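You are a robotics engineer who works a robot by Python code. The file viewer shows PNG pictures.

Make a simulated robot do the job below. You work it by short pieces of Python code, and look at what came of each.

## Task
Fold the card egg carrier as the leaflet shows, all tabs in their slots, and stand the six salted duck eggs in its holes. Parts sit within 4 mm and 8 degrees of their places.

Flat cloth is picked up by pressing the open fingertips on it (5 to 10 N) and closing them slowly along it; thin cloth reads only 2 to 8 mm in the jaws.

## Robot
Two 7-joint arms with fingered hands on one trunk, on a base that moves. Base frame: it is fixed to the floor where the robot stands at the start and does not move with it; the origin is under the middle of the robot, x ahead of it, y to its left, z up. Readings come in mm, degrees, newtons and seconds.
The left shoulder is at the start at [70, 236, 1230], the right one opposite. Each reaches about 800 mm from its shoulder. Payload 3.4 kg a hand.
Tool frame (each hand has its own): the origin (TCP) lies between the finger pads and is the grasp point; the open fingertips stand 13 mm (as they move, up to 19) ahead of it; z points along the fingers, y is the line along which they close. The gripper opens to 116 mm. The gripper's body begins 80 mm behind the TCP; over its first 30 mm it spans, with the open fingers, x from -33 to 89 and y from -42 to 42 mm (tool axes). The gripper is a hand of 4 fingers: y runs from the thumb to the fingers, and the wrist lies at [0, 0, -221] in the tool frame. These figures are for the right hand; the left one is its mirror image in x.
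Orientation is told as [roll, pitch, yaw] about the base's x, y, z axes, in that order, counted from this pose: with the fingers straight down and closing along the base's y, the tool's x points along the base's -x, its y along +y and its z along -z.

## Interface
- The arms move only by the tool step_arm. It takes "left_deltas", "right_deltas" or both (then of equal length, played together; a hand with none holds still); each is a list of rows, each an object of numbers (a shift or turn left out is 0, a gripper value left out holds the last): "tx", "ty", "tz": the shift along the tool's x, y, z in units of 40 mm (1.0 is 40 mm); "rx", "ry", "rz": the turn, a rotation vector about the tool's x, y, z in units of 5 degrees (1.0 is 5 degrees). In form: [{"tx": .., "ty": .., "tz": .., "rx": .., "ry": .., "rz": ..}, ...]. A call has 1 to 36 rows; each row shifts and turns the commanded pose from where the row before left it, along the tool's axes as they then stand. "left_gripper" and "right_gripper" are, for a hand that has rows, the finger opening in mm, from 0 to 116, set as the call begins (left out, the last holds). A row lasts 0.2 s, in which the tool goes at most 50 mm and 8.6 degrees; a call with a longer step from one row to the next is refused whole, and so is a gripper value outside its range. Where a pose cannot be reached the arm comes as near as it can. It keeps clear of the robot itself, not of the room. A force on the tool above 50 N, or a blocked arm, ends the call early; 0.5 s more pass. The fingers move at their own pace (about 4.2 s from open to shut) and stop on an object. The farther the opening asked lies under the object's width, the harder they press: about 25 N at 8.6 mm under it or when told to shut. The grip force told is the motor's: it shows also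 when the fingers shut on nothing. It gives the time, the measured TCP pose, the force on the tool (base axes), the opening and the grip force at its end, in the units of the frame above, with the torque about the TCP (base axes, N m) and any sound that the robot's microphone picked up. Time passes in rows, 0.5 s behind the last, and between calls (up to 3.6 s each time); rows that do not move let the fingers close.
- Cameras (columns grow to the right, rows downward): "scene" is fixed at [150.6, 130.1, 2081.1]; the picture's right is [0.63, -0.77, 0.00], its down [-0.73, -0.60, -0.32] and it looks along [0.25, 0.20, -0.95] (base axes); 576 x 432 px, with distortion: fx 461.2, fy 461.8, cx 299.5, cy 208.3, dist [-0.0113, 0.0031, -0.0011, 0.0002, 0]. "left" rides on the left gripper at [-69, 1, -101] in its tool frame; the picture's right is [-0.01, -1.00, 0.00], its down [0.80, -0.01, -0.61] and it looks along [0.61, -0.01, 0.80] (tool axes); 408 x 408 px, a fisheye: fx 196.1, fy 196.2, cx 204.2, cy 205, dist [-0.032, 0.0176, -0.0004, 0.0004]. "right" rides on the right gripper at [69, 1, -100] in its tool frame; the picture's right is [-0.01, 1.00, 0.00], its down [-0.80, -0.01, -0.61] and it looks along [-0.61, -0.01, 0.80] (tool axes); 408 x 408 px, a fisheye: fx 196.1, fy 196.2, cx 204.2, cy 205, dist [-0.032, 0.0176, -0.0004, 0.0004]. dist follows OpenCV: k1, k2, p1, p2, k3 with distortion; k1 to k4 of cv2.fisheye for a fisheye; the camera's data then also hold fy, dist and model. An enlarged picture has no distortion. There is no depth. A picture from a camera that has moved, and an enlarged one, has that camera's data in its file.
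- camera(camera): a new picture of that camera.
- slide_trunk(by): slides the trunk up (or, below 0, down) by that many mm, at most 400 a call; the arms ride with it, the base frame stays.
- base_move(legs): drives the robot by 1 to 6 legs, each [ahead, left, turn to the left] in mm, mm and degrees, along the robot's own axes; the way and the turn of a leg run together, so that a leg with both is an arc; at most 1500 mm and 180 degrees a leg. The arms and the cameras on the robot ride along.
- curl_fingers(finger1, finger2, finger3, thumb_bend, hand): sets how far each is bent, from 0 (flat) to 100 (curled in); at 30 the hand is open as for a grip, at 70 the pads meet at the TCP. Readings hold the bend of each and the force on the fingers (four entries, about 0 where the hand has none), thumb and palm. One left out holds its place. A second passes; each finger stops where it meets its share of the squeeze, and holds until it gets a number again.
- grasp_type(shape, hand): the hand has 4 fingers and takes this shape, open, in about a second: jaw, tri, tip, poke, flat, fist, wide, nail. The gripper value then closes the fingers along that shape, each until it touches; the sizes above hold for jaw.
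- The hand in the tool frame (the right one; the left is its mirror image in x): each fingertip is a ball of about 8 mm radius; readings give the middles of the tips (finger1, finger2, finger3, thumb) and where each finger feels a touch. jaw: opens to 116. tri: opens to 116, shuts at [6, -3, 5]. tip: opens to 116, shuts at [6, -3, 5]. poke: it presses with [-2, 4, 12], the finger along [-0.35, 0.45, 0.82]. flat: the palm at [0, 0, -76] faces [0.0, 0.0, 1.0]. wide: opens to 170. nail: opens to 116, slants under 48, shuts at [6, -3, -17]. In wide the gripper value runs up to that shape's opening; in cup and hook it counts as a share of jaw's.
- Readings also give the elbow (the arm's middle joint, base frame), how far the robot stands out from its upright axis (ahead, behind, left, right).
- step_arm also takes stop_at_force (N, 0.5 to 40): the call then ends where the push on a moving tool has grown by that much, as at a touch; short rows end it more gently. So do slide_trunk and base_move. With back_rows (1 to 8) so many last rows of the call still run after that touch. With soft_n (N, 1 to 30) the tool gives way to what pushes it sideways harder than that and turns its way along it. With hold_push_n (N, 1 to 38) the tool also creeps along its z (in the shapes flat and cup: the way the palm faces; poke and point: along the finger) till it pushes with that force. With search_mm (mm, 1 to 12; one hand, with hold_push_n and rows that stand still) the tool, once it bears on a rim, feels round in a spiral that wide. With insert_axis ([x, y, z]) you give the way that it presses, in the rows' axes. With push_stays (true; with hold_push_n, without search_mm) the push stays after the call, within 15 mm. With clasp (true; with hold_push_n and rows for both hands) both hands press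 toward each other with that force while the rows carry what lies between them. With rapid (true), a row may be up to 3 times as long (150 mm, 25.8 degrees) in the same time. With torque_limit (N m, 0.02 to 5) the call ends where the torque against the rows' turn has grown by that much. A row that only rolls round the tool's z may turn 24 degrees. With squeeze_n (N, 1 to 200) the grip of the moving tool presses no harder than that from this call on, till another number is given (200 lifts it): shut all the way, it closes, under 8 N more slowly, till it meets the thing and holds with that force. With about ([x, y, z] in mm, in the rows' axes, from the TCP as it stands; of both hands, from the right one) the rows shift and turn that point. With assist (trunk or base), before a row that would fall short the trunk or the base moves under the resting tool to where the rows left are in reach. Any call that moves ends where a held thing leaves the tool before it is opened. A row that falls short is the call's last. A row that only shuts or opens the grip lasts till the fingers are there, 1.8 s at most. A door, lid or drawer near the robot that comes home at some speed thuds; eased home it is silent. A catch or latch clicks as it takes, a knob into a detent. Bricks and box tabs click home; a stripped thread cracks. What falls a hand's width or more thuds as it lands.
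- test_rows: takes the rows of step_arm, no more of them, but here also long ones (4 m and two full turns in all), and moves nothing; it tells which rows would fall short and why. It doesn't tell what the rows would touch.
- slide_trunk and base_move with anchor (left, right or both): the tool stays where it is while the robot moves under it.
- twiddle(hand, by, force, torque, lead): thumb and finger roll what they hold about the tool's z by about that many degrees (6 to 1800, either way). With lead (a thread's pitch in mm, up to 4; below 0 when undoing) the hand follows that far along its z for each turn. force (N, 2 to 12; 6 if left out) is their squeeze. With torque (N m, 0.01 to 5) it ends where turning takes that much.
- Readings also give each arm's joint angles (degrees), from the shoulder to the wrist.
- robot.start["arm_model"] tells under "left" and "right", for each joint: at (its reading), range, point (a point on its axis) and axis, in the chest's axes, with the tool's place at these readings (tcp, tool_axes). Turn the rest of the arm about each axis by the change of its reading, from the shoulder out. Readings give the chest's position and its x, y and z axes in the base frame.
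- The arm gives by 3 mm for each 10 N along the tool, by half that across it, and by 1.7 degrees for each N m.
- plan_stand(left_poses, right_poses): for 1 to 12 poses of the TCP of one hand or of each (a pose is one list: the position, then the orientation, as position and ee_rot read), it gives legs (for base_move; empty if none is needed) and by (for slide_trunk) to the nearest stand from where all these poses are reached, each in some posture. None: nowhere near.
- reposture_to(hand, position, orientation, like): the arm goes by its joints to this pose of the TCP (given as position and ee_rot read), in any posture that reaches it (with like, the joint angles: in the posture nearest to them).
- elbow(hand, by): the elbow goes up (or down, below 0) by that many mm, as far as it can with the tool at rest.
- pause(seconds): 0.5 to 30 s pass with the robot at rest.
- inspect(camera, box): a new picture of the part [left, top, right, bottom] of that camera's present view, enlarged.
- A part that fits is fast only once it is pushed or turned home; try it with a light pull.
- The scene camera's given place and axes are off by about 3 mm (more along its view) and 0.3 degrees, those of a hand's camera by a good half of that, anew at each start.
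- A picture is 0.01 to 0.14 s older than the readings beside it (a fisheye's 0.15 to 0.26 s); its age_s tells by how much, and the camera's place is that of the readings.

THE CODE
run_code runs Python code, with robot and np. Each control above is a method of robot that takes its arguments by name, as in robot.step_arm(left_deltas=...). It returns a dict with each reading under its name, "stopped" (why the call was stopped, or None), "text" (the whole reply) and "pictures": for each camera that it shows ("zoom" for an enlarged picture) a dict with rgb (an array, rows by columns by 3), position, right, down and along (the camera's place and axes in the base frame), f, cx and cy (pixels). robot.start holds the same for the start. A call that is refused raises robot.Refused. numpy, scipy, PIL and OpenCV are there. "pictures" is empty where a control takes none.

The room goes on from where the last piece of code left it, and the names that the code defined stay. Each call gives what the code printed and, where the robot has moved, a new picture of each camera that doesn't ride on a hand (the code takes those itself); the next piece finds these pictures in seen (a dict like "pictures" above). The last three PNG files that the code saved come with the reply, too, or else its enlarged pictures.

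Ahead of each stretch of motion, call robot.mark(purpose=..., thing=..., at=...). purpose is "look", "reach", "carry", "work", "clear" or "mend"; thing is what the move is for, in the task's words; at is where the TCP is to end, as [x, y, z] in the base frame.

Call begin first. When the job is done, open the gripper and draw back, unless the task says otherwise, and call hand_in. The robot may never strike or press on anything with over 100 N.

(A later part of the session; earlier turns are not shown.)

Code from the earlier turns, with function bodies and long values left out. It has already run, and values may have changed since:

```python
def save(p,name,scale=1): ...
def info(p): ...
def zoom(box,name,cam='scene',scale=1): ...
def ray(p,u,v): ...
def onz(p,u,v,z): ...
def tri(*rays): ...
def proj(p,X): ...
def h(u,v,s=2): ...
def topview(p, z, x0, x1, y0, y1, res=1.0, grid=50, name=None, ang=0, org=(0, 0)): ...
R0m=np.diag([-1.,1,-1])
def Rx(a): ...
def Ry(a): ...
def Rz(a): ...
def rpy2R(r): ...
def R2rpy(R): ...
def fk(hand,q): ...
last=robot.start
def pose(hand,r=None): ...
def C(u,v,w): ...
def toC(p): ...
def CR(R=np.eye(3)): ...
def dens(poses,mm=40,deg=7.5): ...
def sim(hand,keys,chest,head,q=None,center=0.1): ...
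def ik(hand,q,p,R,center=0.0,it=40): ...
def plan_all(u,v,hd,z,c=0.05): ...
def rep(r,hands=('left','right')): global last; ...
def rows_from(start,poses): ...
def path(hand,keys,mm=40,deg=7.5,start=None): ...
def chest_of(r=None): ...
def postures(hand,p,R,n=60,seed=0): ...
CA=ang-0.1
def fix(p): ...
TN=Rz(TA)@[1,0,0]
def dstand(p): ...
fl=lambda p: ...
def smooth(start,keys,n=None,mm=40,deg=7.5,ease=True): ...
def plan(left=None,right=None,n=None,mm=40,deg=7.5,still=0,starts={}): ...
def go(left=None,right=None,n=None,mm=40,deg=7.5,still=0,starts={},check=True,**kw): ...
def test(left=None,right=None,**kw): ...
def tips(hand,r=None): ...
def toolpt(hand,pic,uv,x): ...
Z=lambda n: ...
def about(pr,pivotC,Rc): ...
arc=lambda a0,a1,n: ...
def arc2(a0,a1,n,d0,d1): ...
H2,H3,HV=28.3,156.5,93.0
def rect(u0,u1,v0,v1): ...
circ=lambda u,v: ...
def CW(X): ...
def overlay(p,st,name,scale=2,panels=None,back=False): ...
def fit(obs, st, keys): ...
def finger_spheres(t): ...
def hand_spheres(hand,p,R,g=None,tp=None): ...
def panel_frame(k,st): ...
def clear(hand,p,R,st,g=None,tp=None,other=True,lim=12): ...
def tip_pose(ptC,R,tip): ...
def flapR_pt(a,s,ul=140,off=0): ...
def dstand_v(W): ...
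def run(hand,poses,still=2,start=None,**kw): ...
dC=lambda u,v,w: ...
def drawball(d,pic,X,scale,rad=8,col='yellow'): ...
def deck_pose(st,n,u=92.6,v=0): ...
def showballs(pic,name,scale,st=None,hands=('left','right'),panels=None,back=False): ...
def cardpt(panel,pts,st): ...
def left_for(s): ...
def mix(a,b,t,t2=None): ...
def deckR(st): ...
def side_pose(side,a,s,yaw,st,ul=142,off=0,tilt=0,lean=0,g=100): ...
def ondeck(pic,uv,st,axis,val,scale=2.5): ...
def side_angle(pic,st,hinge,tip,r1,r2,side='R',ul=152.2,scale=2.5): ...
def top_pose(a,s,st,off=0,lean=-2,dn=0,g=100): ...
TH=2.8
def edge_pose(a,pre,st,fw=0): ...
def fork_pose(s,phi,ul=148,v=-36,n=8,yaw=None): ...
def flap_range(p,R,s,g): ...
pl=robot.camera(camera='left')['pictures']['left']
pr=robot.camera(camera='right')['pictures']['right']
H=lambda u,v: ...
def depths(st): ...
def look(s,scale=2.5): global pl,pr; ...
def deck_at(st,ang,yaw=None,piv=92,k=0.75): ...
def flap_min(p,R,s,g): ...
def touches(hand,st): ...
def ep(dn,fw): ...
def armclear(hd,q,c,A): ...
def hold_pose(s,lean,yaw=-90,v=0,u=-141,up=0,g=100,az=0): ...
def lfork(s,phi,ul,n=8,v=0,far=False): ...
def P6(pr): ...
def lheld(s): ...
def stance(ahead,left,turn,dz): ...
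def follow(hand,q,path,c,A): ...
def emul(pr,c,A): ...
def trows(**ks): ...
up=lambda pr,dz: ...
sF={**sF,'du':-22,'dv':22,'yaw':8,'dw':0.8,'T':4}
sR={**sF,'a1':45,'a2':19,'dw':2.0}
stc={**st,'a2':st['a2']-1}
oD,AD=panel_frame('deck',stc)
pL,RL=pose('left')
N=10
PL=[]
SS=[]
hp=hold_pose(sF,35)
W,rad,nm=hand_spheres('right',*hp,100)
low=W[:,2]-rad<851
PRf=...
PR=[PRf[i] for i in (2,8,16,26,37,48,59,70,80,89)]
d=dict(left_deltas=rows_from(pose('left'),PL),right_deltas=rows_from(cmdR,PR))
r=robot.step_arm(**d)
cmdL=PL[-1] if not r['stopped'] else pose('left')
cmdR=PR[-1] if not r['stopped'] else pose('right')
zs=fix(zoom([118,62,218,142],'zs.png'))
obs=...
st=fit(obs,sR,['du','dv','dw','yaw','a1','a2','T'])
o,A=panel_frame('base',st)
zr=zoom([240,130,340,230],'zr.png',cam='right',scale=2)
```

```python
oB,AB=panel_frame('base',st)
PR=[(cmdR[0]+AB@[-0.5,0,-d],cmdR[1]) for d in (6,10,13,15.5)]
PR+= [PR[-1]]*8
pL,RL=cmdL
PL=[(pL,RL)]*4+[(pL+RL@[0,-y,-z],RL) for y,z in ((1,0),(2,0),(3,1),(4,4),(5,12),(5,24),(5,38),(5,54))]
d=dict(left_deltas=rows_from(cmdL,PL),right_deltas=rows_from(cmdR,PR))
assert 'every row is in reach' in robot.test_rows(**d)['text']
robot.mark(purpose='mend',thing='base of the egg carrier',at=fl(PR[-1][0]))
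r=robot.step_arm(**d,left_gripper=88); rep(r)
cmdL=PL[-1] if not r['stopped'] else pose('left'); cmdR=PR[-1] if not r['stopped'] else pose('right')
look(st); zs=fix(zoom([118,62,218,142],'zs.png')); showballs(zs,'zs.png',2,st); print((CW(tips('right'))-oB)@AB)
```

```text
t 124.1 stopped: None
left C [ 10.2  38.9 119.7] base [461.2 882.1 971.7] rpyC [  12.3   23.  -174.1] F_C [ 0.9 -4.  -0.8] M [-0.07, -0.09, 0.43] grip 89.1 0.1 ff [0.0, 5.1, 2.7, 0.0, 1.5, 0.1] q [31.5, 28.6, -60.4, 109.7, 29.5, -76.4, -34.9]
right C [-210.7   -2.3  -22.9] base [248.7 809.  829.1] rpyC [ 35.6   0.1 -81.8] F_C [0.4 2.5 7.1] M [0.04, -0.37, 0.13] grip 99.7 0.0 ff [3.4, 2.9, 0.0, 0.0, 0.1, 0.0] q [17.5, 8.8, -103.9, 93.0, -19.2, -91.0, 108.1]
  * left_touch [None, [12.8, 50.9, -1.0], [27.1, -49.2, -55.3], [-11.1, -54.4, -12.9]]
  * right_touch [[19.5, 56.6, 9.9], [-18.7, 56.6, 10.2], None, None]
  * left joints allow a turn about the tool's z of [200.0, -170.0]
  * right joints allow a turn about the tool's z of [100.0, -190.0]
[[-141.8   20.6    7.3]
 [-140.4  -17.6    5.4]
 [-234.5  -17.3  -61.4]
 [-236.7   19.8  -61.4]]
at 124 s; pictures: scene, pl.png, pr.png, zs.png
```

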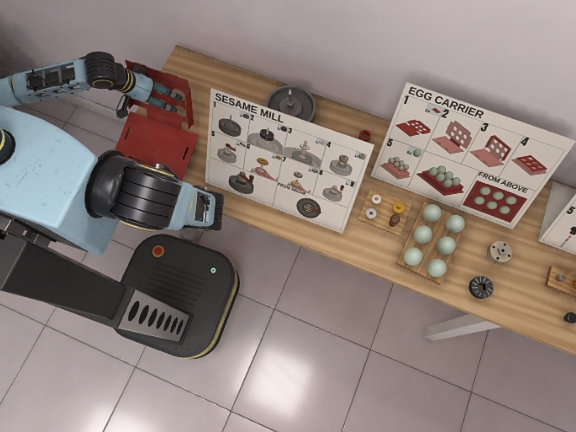

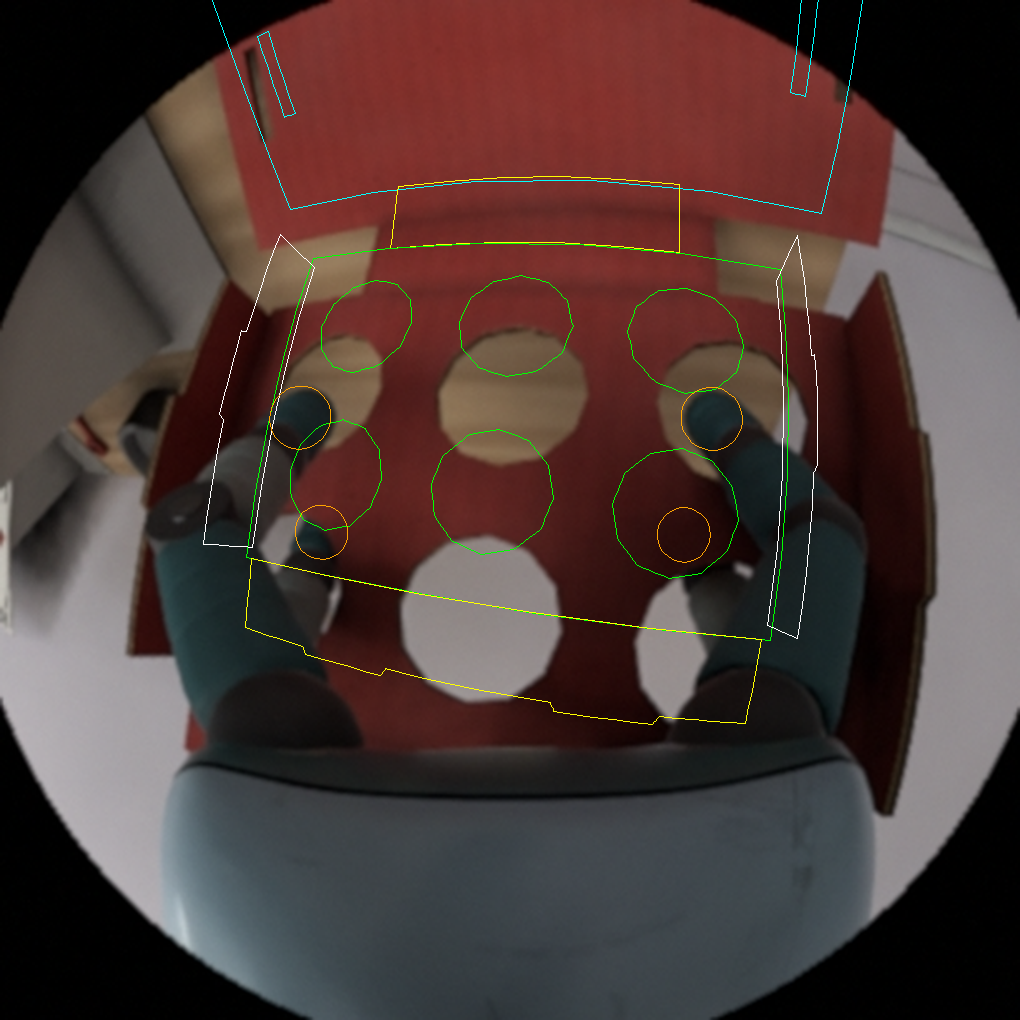

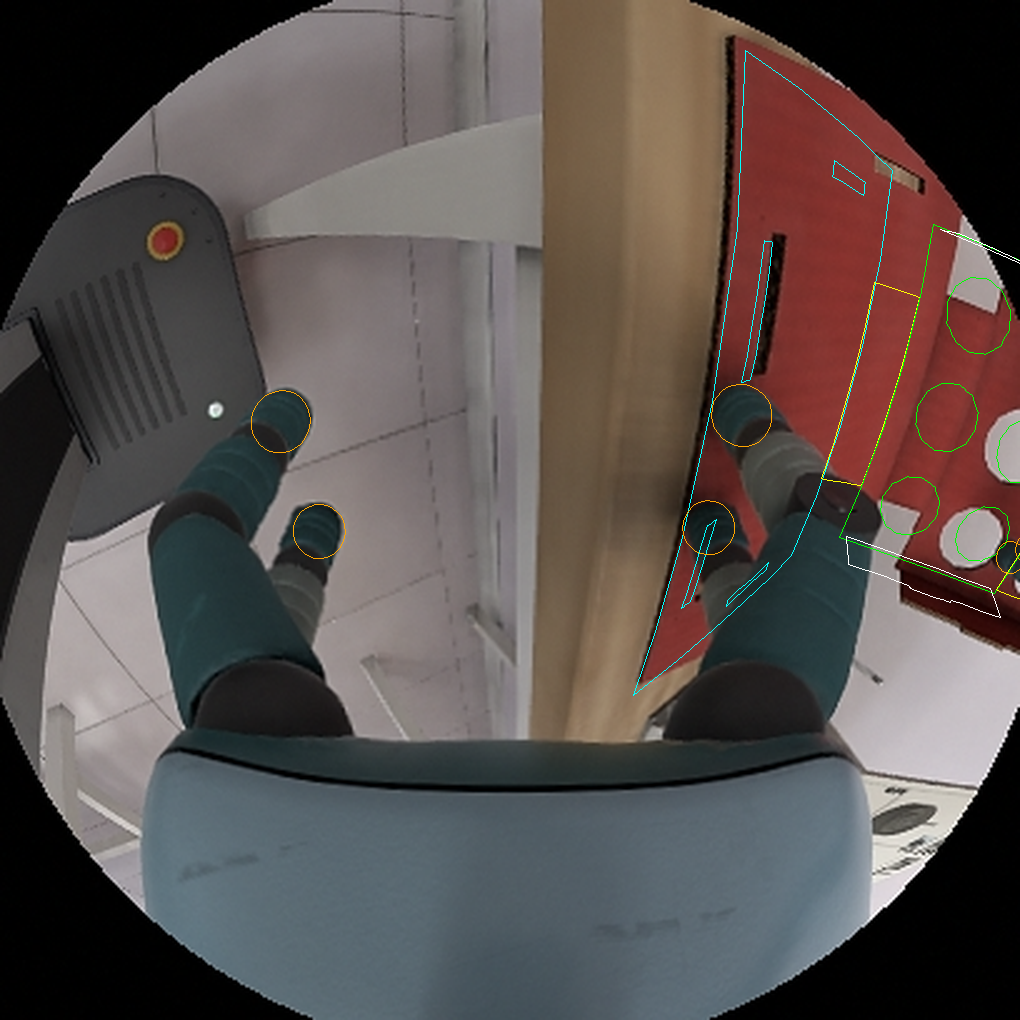

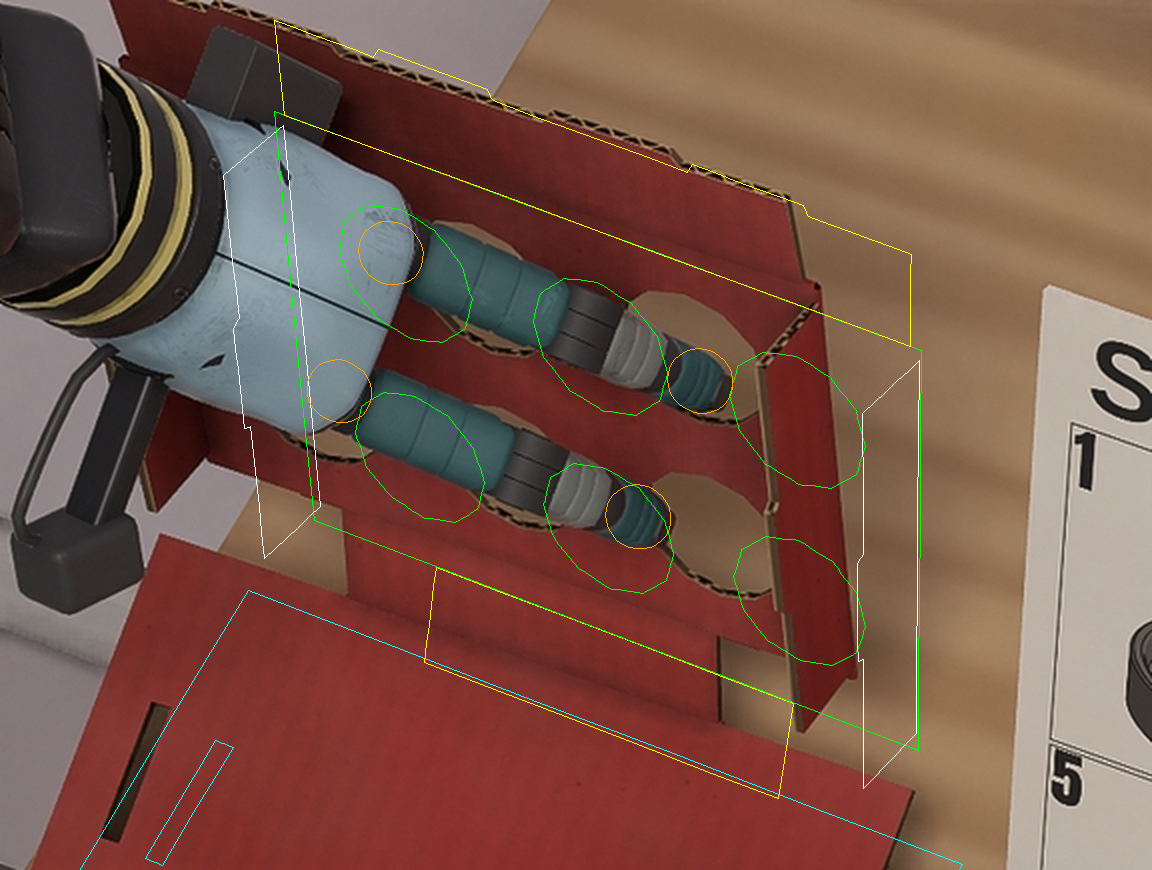

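```python
sB=dict(st)
obs=[(pr,H(736,37),'base',(-145.3,111,0)),(pr,H(640,684),'base',(-145.3,-111,0)),
(pl,H(259,247),'base',(0,-111,0)),(pl,H(878,246),'base',(0,111,0)),(pl,H(363,292),'wall',(28.3,-55,0)),(pl,H(717,294),'wall',(28.3,55,0)),(pl,H(846,316),'deck',(29,93,0)),(pl,H(482,619),'deck',(121.3,0,-1.4)),(pl,H(513,397),'deck',(63.9,0,-1.4)),
(zs,h(790,198),'T',(183.7,-90,0)),(zs,h(720,721),'base',(0,-55,0)),(zs,h(911,790),'base',(0,-111,0)),(zs,h(160,534),'base',(0,111,0)),(zs,h(718,638),'wall',(28.3,-55,0))]
st=fit(obs,{**sB,'pitch':-17,'dw':42},['du','dv','dw','yaw','a1','a2','T','pitch','roll'])
print(cardpt('base',[[-145.3,111,0],[-145.3,-111,0]],st),cardpt('base',[[-145.3,111,0],[-145.3,-111,0]],sB))
print(depths(st)); print(touches('left',st)); o,A=panel_frame('deck',st); print(A.T@pose('left')[1])
```

```text
{'du': -26.1, 'dv': 29.9, 'dw': 39.5, 'yaw': 10.3, 'a1': 43.0, 'a2': 9.3, 'T': 18.3, 'pitch': -15.7, 'roll': 0.1} res mm [-0.2  0.   0.8 -0.3 -0.3  1.   0.8  0.5 -0.7 -0.   0.9 -0.3 -1.1 -0.5 -0.2 -0.9 -0.3 -0.9  0.6  0.3 -0.9  0.6 -0.9 -0.5  0.4 -0.2 -0.  -0.7]
[[-183.6  114.2    0.4]
 [-143.9 -104.2   -0. ]] [[-180.4  112.3    1.3]
 [-149.1 -107.5    1.3]]
[[ 79.7 -47.8  21.2]
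 [106.2 -52.9  -5.2]
 [ 92.8  50.  -29.4]
 [ 66.3  52.1  -2. ]]
[None, array([105.9, -47.4,   2.3]), array([141.4,  61.7,   6.8]), array([84.2, 59.1,  3.9])]
[[ 0.7  0.1 -0.7]
 [-0.1 -1.  -0.2]
 [-0.7  0.2 -0.7]]
at 124 s; pictures: none, as the robot has not moved
```

```python
sT={**sB,'yaw':9.3,'dv':27.3,'du':-21,'dw':0.5,'T':3}
def linsert(s,th,ntip):
    o,A=panel_frame('deck',s); R=A@Ry(th)@Rz(180)@R0m
    cross=np.array([92.6+19/np.cos(np.radians(th)),0,-1.4]); z=A.T@R[:,2]
    tip=cross+z*(ntip+1.4)/z[2]
    return (o+A@tip-R@[19,0,5],R)
k1=linsert(sT,24,-9); k2=linsert(sT,24,17)
print(R2rpy(Rz(-CA)@k1[1]),toC(k1[0]),toC(k2[0]))
def rel(pr,s): o,A=panel_frame('deck',s); return (A.T@(pr[0]-o),A.T@pr[1])
r0,r1=rel(pose('left'),st),rel(k1,sT); PL=[]
for (p,R),t in zip(smooth(r0,[r1],n=5),np.linspace(0,1,6)[1:]):
    s={k:st[k]+(sT[k]-st[k])*t for k in st}; o,A=panel_frame('deck',s); PL.append((o+A@p,A@R))
PL+=smooth(k1,[k2],n=3)
print([np.round(toC(p)).tolist() for p,R in PL])
robot.mark(purpose='mend',thing='deck of the egg carrier',at=fl(PL[-1][0]))
r=run('left',PL,still=0,start=cmdL,left_gripper=96)
cmdL=PL[-1] if not r['stopped'] else pose('left')
look(sT); zs=fix(zoom([118,62,218,142],'zs.png')); showballs(zs,'zs.png',2,sT)
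```

```text
[   0.    40.7 -170.7] [22.1 34.3 81.7] [  3.8  31.4 103.3]
[[13.0, 38.0, 112.0], [15.0, 37.0, 105.0], [17.0, 36.0, 97.0], [20.0, 35.0, 89.0], [22.0, 34.0, 82.0], [16.0, 33.0, 89.0], [10.0, 32.0, 96.0], [4.0, 31.0, 103.0]]
t 126.3 stopped: None
left C [  3.4  32.3 103.8] base [455.4 874.6 955.8] rpyC [   0.3   40.9 -170.4] F_C [-0.2  0.7  1.1] M [-0.03, 0.03, -0.03] grip 95.1 0.1 ff [0.0, 0.0, 0.0, 0.0, 0.0, 0.0] q [26.9, 22.9, -72.3, 109.5, -6.2, -81.9, -17.4]
right C [-210.7   -2.4  -22.8] base [248.7 808.9 829.2] rpyC [ 35.6   0.1 -82. ] F_C [0.8 1.7 7. ] M [0.05, -0.32, 0.02] grip 99.3 0.0 ff [2.9, 4.0, 0.0, 0.1, 0.1, 0.1] q [17.4, 8.9, -103.8, 93.2, -19.1, -91.2, 108.1]
  * right_touch [[18.9, 54.0, 9.7], [-18.6, 53.9, 9.7], None, None]
  * left joints allow a turn about the tool's z of [220.0, -160.0]
at 126 s; pictures: scene, pl.png, pr.png, zs.png
```

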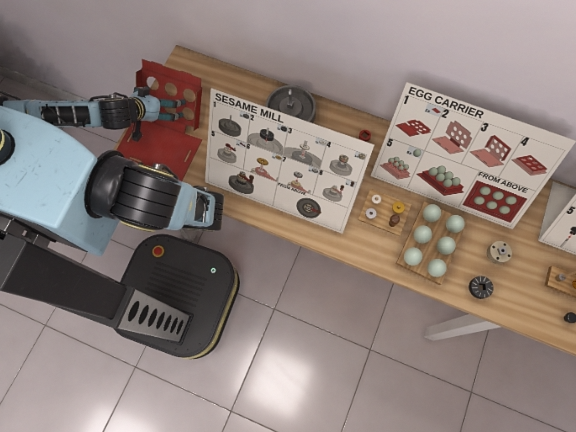

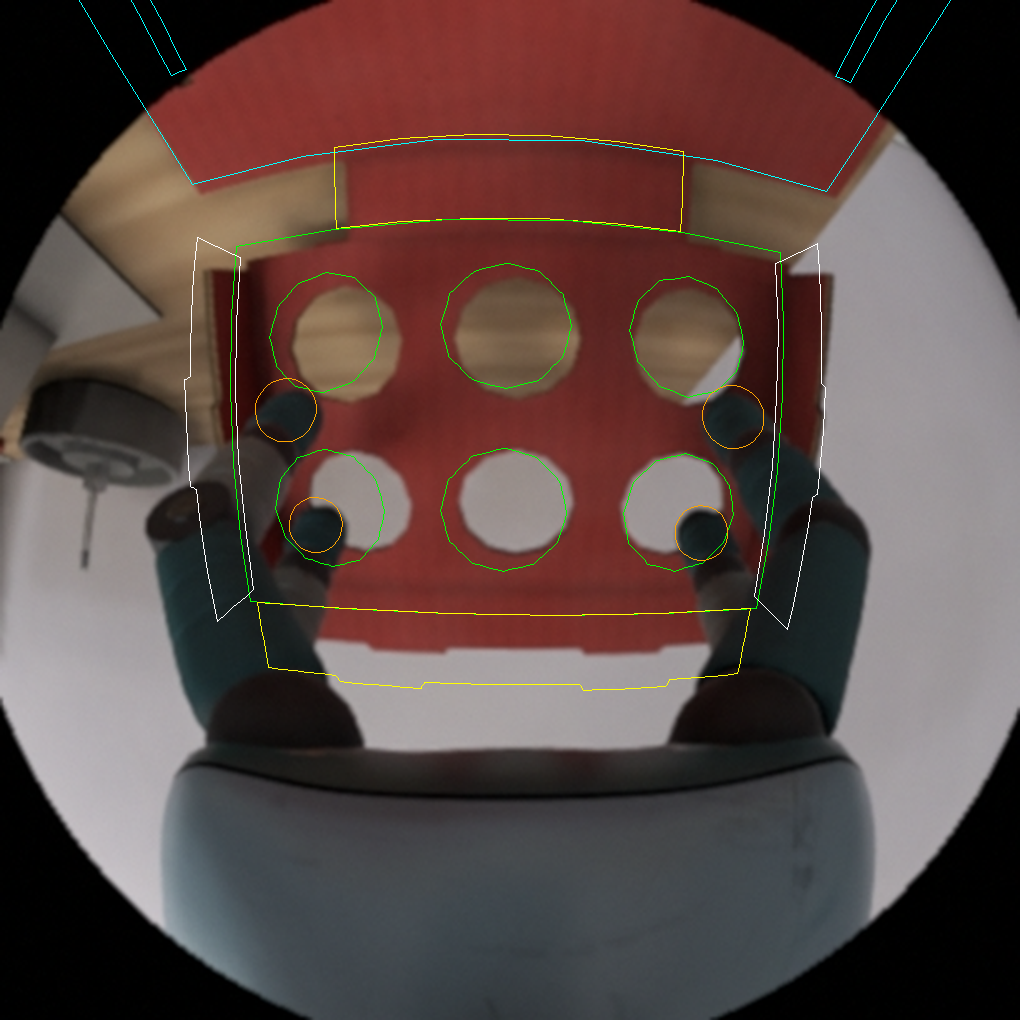

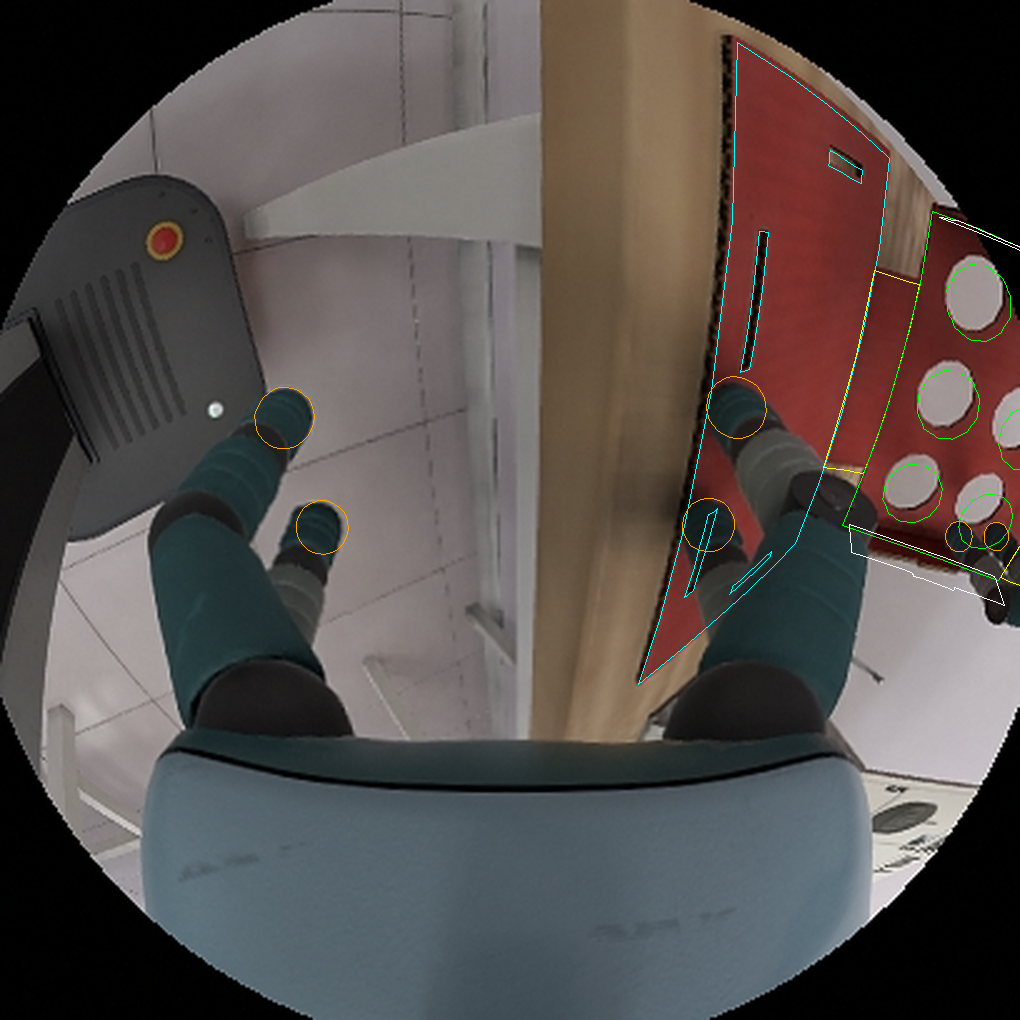

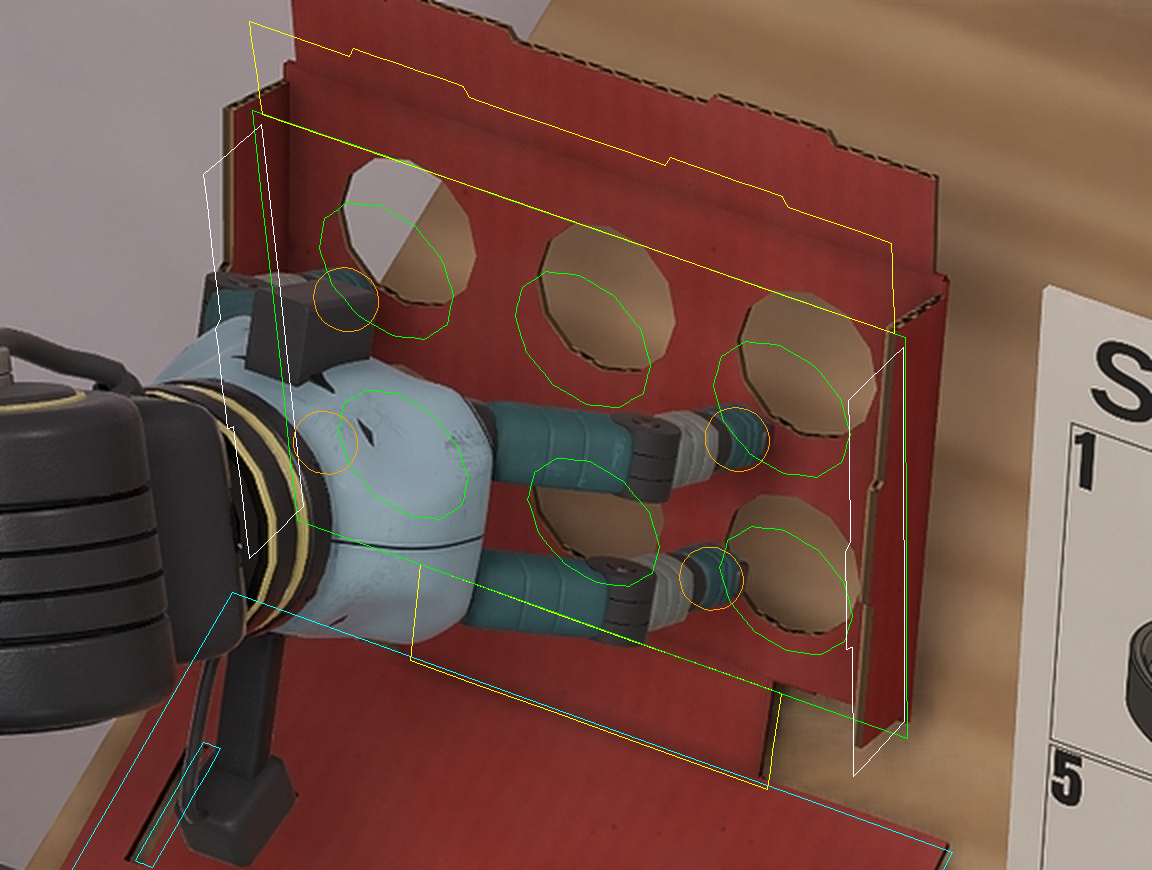

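```python
obs=[(pr,H(733,37),'base',(-145.3,111,0)),(pr,H(639,684),'base',(-145.3,-111,0)),
(pl,H(203,194),'base',(0,-111,0)),(pl,H(836,198),'base',(0,111,0)),(pl,H(349,239),'wall',(28.3,-55,0)),(pl,H(689,241),'wall',(28.3,55,0)),(pl,H(517,501),'deck',(121.3,0,-1.4)),(pl,H(517,337),'deck',(63.9,0,-1.4)),(pl,H(445,654),'T',(186.4,-29,0)),(pl,H(584,656),'T',(186.4,29,0)),
(zs,h(935,179),'T',(183.7,-90,0)),(zs,h(760,774),'base',(0,-55,0)),(zs,h(946,843),'base',(0,-111,0)),(zs,h(776,683),'wall',(28.3,-55,0)),(zs,h(125,860),'base',(-84,96.2,0)),(zs,h(284,63),'deck',(156.5,93,0))]
st=fit(obs,{**sT,'a1':38,'a2':14},['du','dv','dw','yaw','a1','a2','T'])
sF={**st,'a1':0,'a2':0,'dw':0.3}
def nat(ang,s=None):
    s=s or st; a2=min(s['a2'],ang*0.6); return {**s,'a1':ang-a2,'a2':a2}
d0=st['a1']+st['a2']
kE=[lfork(st,28,160,34,far=True),lfork(st,12,198,16,far=True),lfork(st,2,197,-8,far=True),lfork(nat(d0+2),-2,176,-26,far=True),lfork(nat(61),-4,137,9)]
P=smooth(cmdL,kE,n=11)
for i,(p,R) in enumerate(P):
    g=max(41,96-5.5*i); s=st if i<8 else nat(d0+(61-d0)*(i-7)/3); print(i,np.round(toC(p)),g,clear('left',p,R,s,g,lim=12))
print(robot.test_rows(left_deltas=rows_from(cmdL,P))['text'])
```

```text
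{'du': -20.6, 'dv': 30.3, 'dw': 2.6, 'yaw': 10.2, 'a1': 45.6, 'a2': 8.8, 'T': 4.6} res mm [ 2.8  0.3  3.4 -0.3 -1.2 -1.3 -0.  -0.9 -1.1 -1.3  0.3 -1.1 -0.4  0.1  0.1 -1.2 -0.8 -0.9  0.5 -1.1 -1.4  0.7  0.  -0.2 -0.  -1.6 -1.  -0.7  0.4 -0.8  0.4
  1.5]
0 [ 11.  34. 120.] 96.0 {}
1 [ 19.  37. 134.] 90.5 {}
2 [ 28.  39. 145.] 85.0 {}
3 [ 37.  41. 155.] 79.5 {}
4 [ 48.  43. 164.] 74.0 {}
5 [ 57.  44. 169.] 68.5 {}
6 [ 67.  46. 170.] 63.0 {'T': (9.7, 'f2tip')}
7 [ 78.  48. 166.] 57.5 {'T': (8.1, 'f2tip')}
8 [ 82.  49. 157.] 52.0 {'T': (5.3, 'f3tip')}
9 [ 79.  48. 135.] 46.5 {'deck': (-8.0, 'f0tip'), 'T': (-6.4, 'f0d')}
10 [ 58.  44. 127.] 41 {'deck': (1.0, 'f3tip'), 'T': (-0.8, 'f2d')}
every row is in reach
left fingertips at the last pose, as now bent (base frame): [[507.0, 836.0, 977.0], [543.0, 848.0, 973.0], [507.0, 955.0, 974.0], [472.0, 943.0, 977.0]]
at 126 s; pictures: scene
```

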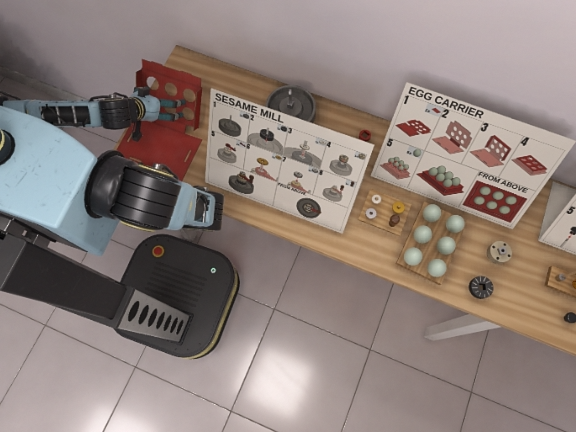

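```python
kE=[lfork(st,28,160,34,far=True),lfork(st,12,198,16,far=True),lfork(st,3,198,-8,far=True),lfork(st,-2,157,12),lfork(nat(61),-4,138,9)]
P=smooth(cmdL,kE,n=11)
for i,(p,R) in enumerate(P):
    g=max(41,96-5.5*i); ok=[a for a in np.arange(44,72,1.0) if all(v[0]>-0.5 for k,v in clear('left',p,R,nat(a),g,other=None).items())]
    print(i,np.round(toC(p)),g,(ok[0],ok[-1]) if ok else None,clear('left',p,R,st,g,other=None,lim=10))
def lflap(p,R,s,g=41):
    W,rad,names=hand_spheres('left',p,R,g); far=np.array([n[:2] in('f1','f2') for n in names]); nm=np.array(names)[far]
    for a in np.arange(179,-10,-1.0):
        o,A=panel_frame('T',{**s,'T':a}); X=((W-o)@A)[far]; Q=np.clip(X,[H3,-90,-TH],[185,90,0]); d=np.linalg.norm(X-Q,axis=1)-np.minimum(rad[far],8.4)
        if d.min()<0: i=np.argmin(d); return a,str(nm[i]),round(Q[i,0]-H3,1)
PD=[];SD=[]
for t in np.linspace(0,1,13)[1:]:
    s=nat(61+(1.0-61)*t); s['dw']=st['dw']+(0.3-st['dw'])*t; pr_=lfork(s,-4+19*t,138-9*t,8); PD.append(pr_); SD.append(s)
    print(round(s['a1']+s['a2']),np.round(toC(pr_[0])),lflap(*pr_,s),{k:v for k,v in clear('left',*pr_,s,41).items() if k not in('T',)})
print(robot.test_rows(left_deltas=rows_from(cmdL,P+PD))['text'])
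print('flat outline',cardpt('T',[[186.4,90,0],[186.4,-90,0]],sF),cardpt('deck',[[29,-93,0],[29,93,0]],sF),[dstand(x) for x in CW(cardpt('deck',[[29,-95,0],[156,-95,0]],sF))])
```

```text
0 [ 11.  34. 120.] 96.0 (np.float64(44.0), np.float64(66.0)) {}
1 [ 19.  37. 134.] 90.5 (np.float64(44.0), np.float64(65.0)) {}
2 [ 28.  39. 145.] 85.0 (np.float64(44.0), np.float64(63.0)) {}
3 [ 37.  41. 155.] 79.5 (np.float64(44.0), np.float64(61.0)) {}
4 [ 47.  43. 164.] 74.0 (np.float64(44.0), np.float64(69.0)) {}
5 [ 57.  44. 169.] 68.5 (np.float64(44.0), np.float64(66.0)) {}
6 [ 67.  46. 170.] 63.0 (np.float64(44.0), np.float64(64.0)) {'T': (9.8, 'f2tip')}
7 [ 78.  48. 165.] 57.5 (np.float64(44.0), np.float64(71.0)) {'T': (8.3, 'f2tip')}
8 [ 82.  49. 156.] 52.0 (np.float64(44.0), np.float64(71.0)) {'T': (5.7, 'f2tip')}
9 [ 80.  48. 136.] 46.5 (np.float64(44.0), np.float64(71.0)) {'deck': (3.8, 'f0tip'), 'T': (2.9, 'f2d')}
10 [ 59.  45. 128.] 41 (np.float64(44.0), np.float64(61.0)) {'deck': (-3.8, 'f2d'), 'T': (-8.3, 'f1d')}
56 [ 69.  46. 122.] (np.float64(10.0), 'f1d', np.float64(28.5)) {'deck': (-0.0, 'f3tip')}
51 [ 79.  48. 115.] (np.float64(20.0), 'f2d', np.float64(28.5)) {'deck': (0.0, 'f3tip')}
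46 [ 87.  50. 107.] (np.float64(30.0), 'f2d', np.float64(28.5)) {'deck': (-0.0, 'f3tip')}
41 [95. 51. 98.] (np.float64(40.0), 'f2d', np.float64(28.5)) {'deck': (-0.0, 'f0tip')}
36 [101.  52.  89.] (np.float64(48.0), 'f2d', np.float64(28.5)) {'deck': (-0.0, 'f3tip')}
31 [107.  53.  80.] (np.float64(57.0), 'f1d', np.float64(28.5)) {'deck': (-0.0, 'f3tip')}
26 [112.  54.  70.] (np.float64(65.0), 'f1d', np.float64(27.1)) {'deck': (-0.0, 'f3tip')}
21 [116.  55.  59.] (np.float64(73.0), 'f2d', np.float64(28.5)) {'deck': (0.0, 'f0tip')}
16 [119.  55.  49.] (np.float64(79.0), 'f1d', np.float64(28.4)) {'deck': (-0.0, 'f3tip'), 'table': (34.2, 'f0tip')}
11 [121.  56.  39.] (np.float64(85.0), 'f2d', np.float64(27.4)) {'deck': (0.0, 'f0tip'), 'table': (23.9, 'f0tip')}
6 [123.  56.  30.] (np.float64(91.0), 'f2d', np.float64(28.5)) {'deck': (-0.0, 'f3tip'), 'table': (13.9, 'f0tip')}
1 [123.  56.  20.] (np.float64(95.0), 'f1d', np.float64(28.5)) {'deck': (-0.0, 'f0tip'), 'table': (4.0, 'f0tip')}
every row is in reach
left fingertips at the last pose, as now bent (base frame): [[572.0, 858.0, 864.0], [607.0, 870.0, 873.0], [570.0, 977.0, 873.0], [537.0, 964.0, 864.0]]
flat outline [[146.7 151.8   2.7]
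 [178.6 -25.4   2.7]] [[ 24.4 -56.1   0.3]
 [ -8.5 126.9   0.3]] [np.float64(155.6803954791431), np.float64(255.86361092312072)]
at 126 s; pictures: scene
```

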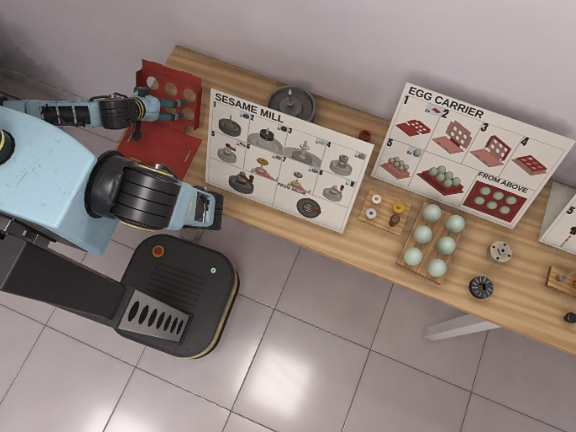

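```python
P2=P[:-1]+smooth(P[-2],[P[-1]],n=2)
PR=[(cmdR[0]+[0,0,-3.5*min(1,(i+1)/4)],cmdR[1]) for i in range(len(P2))]
def run2(PL,PR,**kw):
    global cmdL,cmdR
    d={}
    if PL is not None: d['left_deltas']=rows_from(cmdL,PL)
    if PR is not None: d['right_deltas']=rows_from(cmdR,PR)
    t=robot.test_rows(**d)['text']
    if 'every row is in reach' not in t: print('NOT MOVED',t); raise RuntimeError('reach')
    r=robot.step_arm(**d,**kw); rep(r)
    if PL is not None: cmdL=PL[-1] if not r['stopped'] else pose('left')
    if PR is not None: cmdR=PR[-1] if not r['stopped'] else pose('right')
    if r['stopped']: print(r['text'].split('\n')[-1])
    return r
robot.mark(purpose='reach',thing='front flap of the egg carrier',at=fl(P2[-1][0]))
r=run2(P2,PR,left_gripper=41)
s1=nat(61); look(s1); zs=fix(zoom([118,40,228,130],'zs.png')); showballs(zs,'zs.png',2,s1); print(depths(s1), toC(cmdL[0]))
```

```text
t 129.2 stopped: None
left C [ 58.1  44.5 127. ] base [507.7 894.6 979. ] rpyC [   0.4   -3.6 -169.6] F_C [ 0.2 -0.4 -0.4] M [-0.02, -0.02, 0.03] grip 41.4 0.0 ff [0.1, 0.0, 0.1, 0.1, 0.0, 0.0] q [47.1, 2.8, -50.8, 68.2, 39.3, -101.1, -46.0]
right C [-211.8   -3.   -23.5] base [247.7 808.1 828.5] rpyC [ 36.    0.2 -82. ] F_C [-2.  -0.6 13. ] M [0.18, -0.68, -0.04] grip 99.2 0.1 ff [6.2, 6.5, 0.1, 0.0, 0.0, 0.0] q [17.2, 8.6, -104.0, 92.5, -19.8, -91.0, 108.6]
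  * right_touch [[19.2, 54.7, 9.5], [-18.6, 55.5, 9.2], None, None]
  * left joints allow a turn about the tool's z of [130.0, -160.0]
  * right joints allow a turn about the tool's z of [100.0, -190.0]
[[137.4 -28.6   9.1]
 [152.4 -28.  -24.9]
 [152.4  29.  -25. ]
 [137.9  28.8   8.1]] [ 58.8  44.5 128.3]
at 129 s; pictures: scene, pl.png, pr.png, zs.png
```

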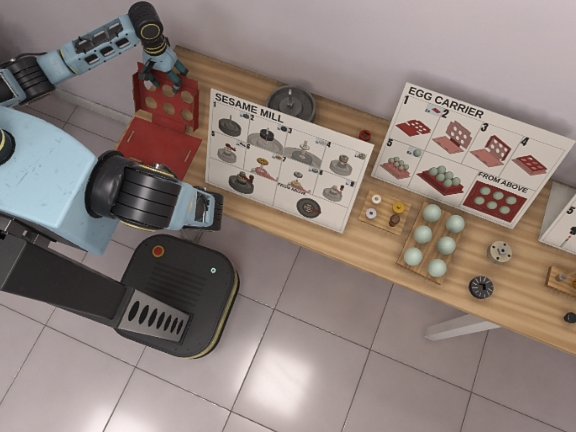

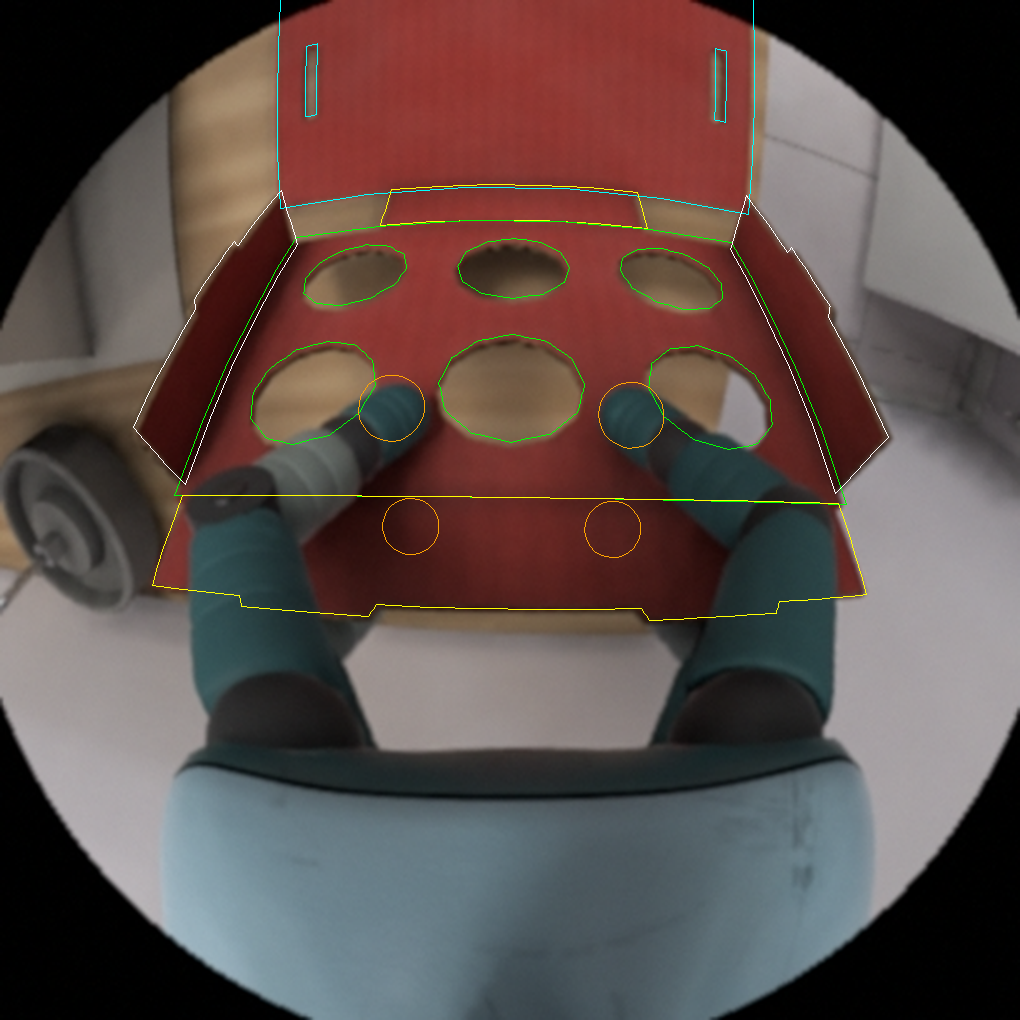

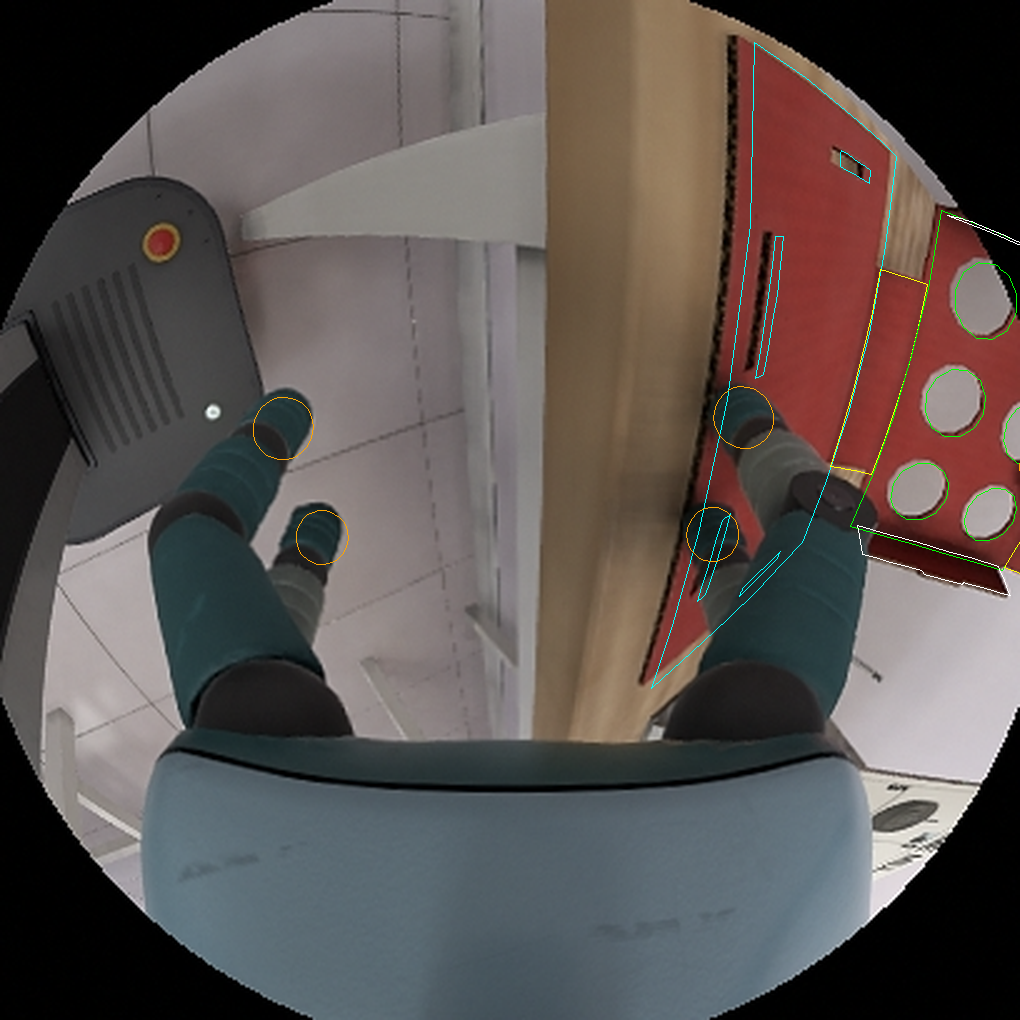

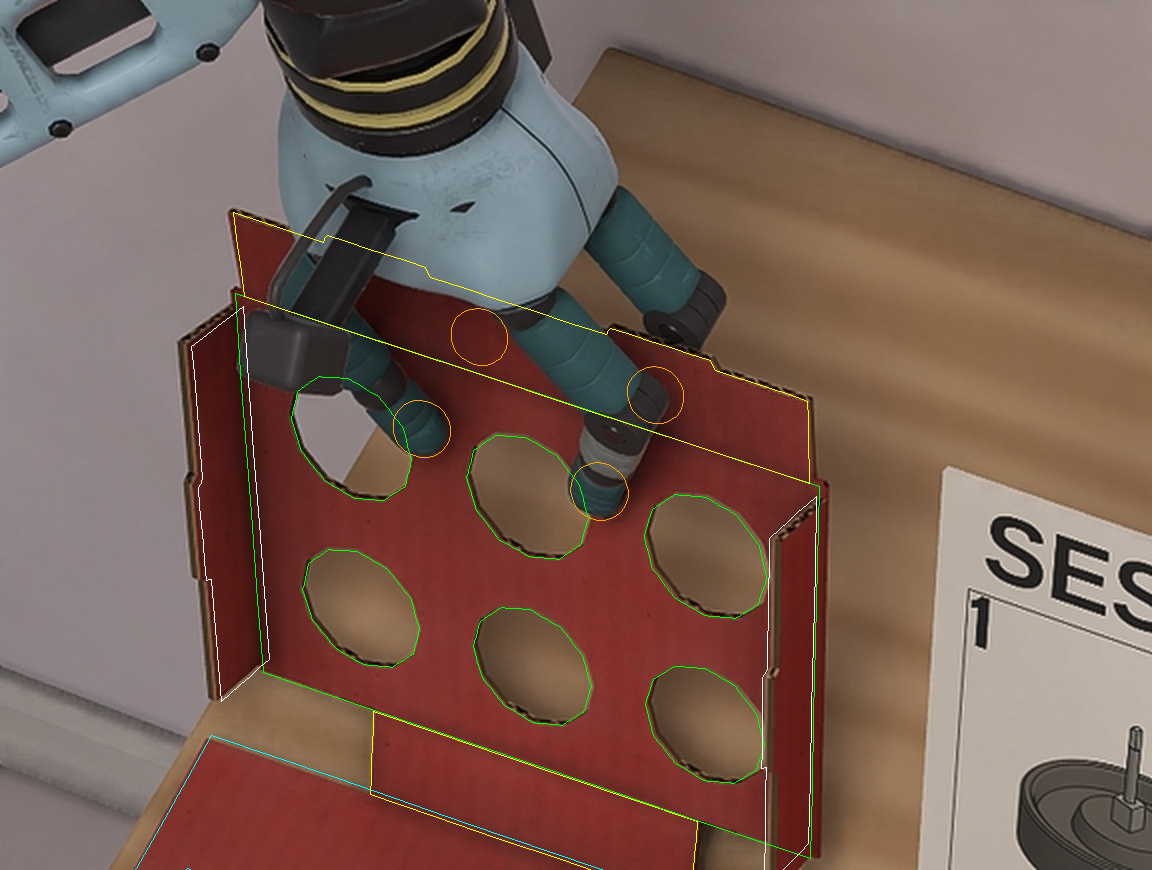

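```python
PR=[(cmdR[0]+[0,0,-2.0*min(1,(i+1)/2)],cmdR[1]) for i in range(8)]
robot.mark(purpose='work',thing='front flap of the egg carrier',at=fl(PD[-1][0]))
r=run2(PD[:8],PR)
s1={**SD[7],'T':73}; look(s1); zs=fix(zoom([118,40,228,130],'zs.png')); showballs(zs,'zs.png',2,s1); print(depths(s1), toC(cmdL[0]))
```

```text
t 131.3 stopped: None
left C [116.1  55.8  60.4] base [563.5 914.3 912.4] rpyC [  -0.1    8.3 -169.4] F_C [0.8 0.8 3. ] M [0.0, 0.35, 0.12] grip 39.4 0.0 ff [1.3, 2.9, 3.5, 0.0, 6.6, 0.0] q [47.8, -1.5, -54.6, 50.9, 31.2, -78.9, -50.1]
right C [-209.1   -3.3  -23.5] base [250.4 808.2 828.5] rpyC [ 36.3   0.2 -82.2] F_C [ 0.4 -0.4 13.7] M [0.19, -0.61, -0.04] grip 98.4 0.0 ff [6.2, 7.7, 0.0, 0.0, 0.1, 0.0] q [17.2, 8.5, -104.1, 92.2, -20.1, -91.0, 108.7]
  * left_touch [[-13.9, 31.1, 14.0], [10.7, 40.5, -19.7], [11.3, -40.4, -19.7], [-14.0, -31.1, 13.5]]
  * right_touch [[19.1, 55.3, 9.5], [-19.0, 54.9, 8.8], None, None]
  * left joints allow a turn about the tool's z of [130.0, -180.0]
  * right joints allow a turn about the tool's z of [100.0, -190.0]
[[132.5 -28.    9. ]
 [168.9 -27.    0.4]
 [169.   30.    1. ]
 [131.7  28.8   9.3]] [116.3  54.9  59.4]
at 131 s; pictures: scene, pl.png, pr.png, zs.png
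```

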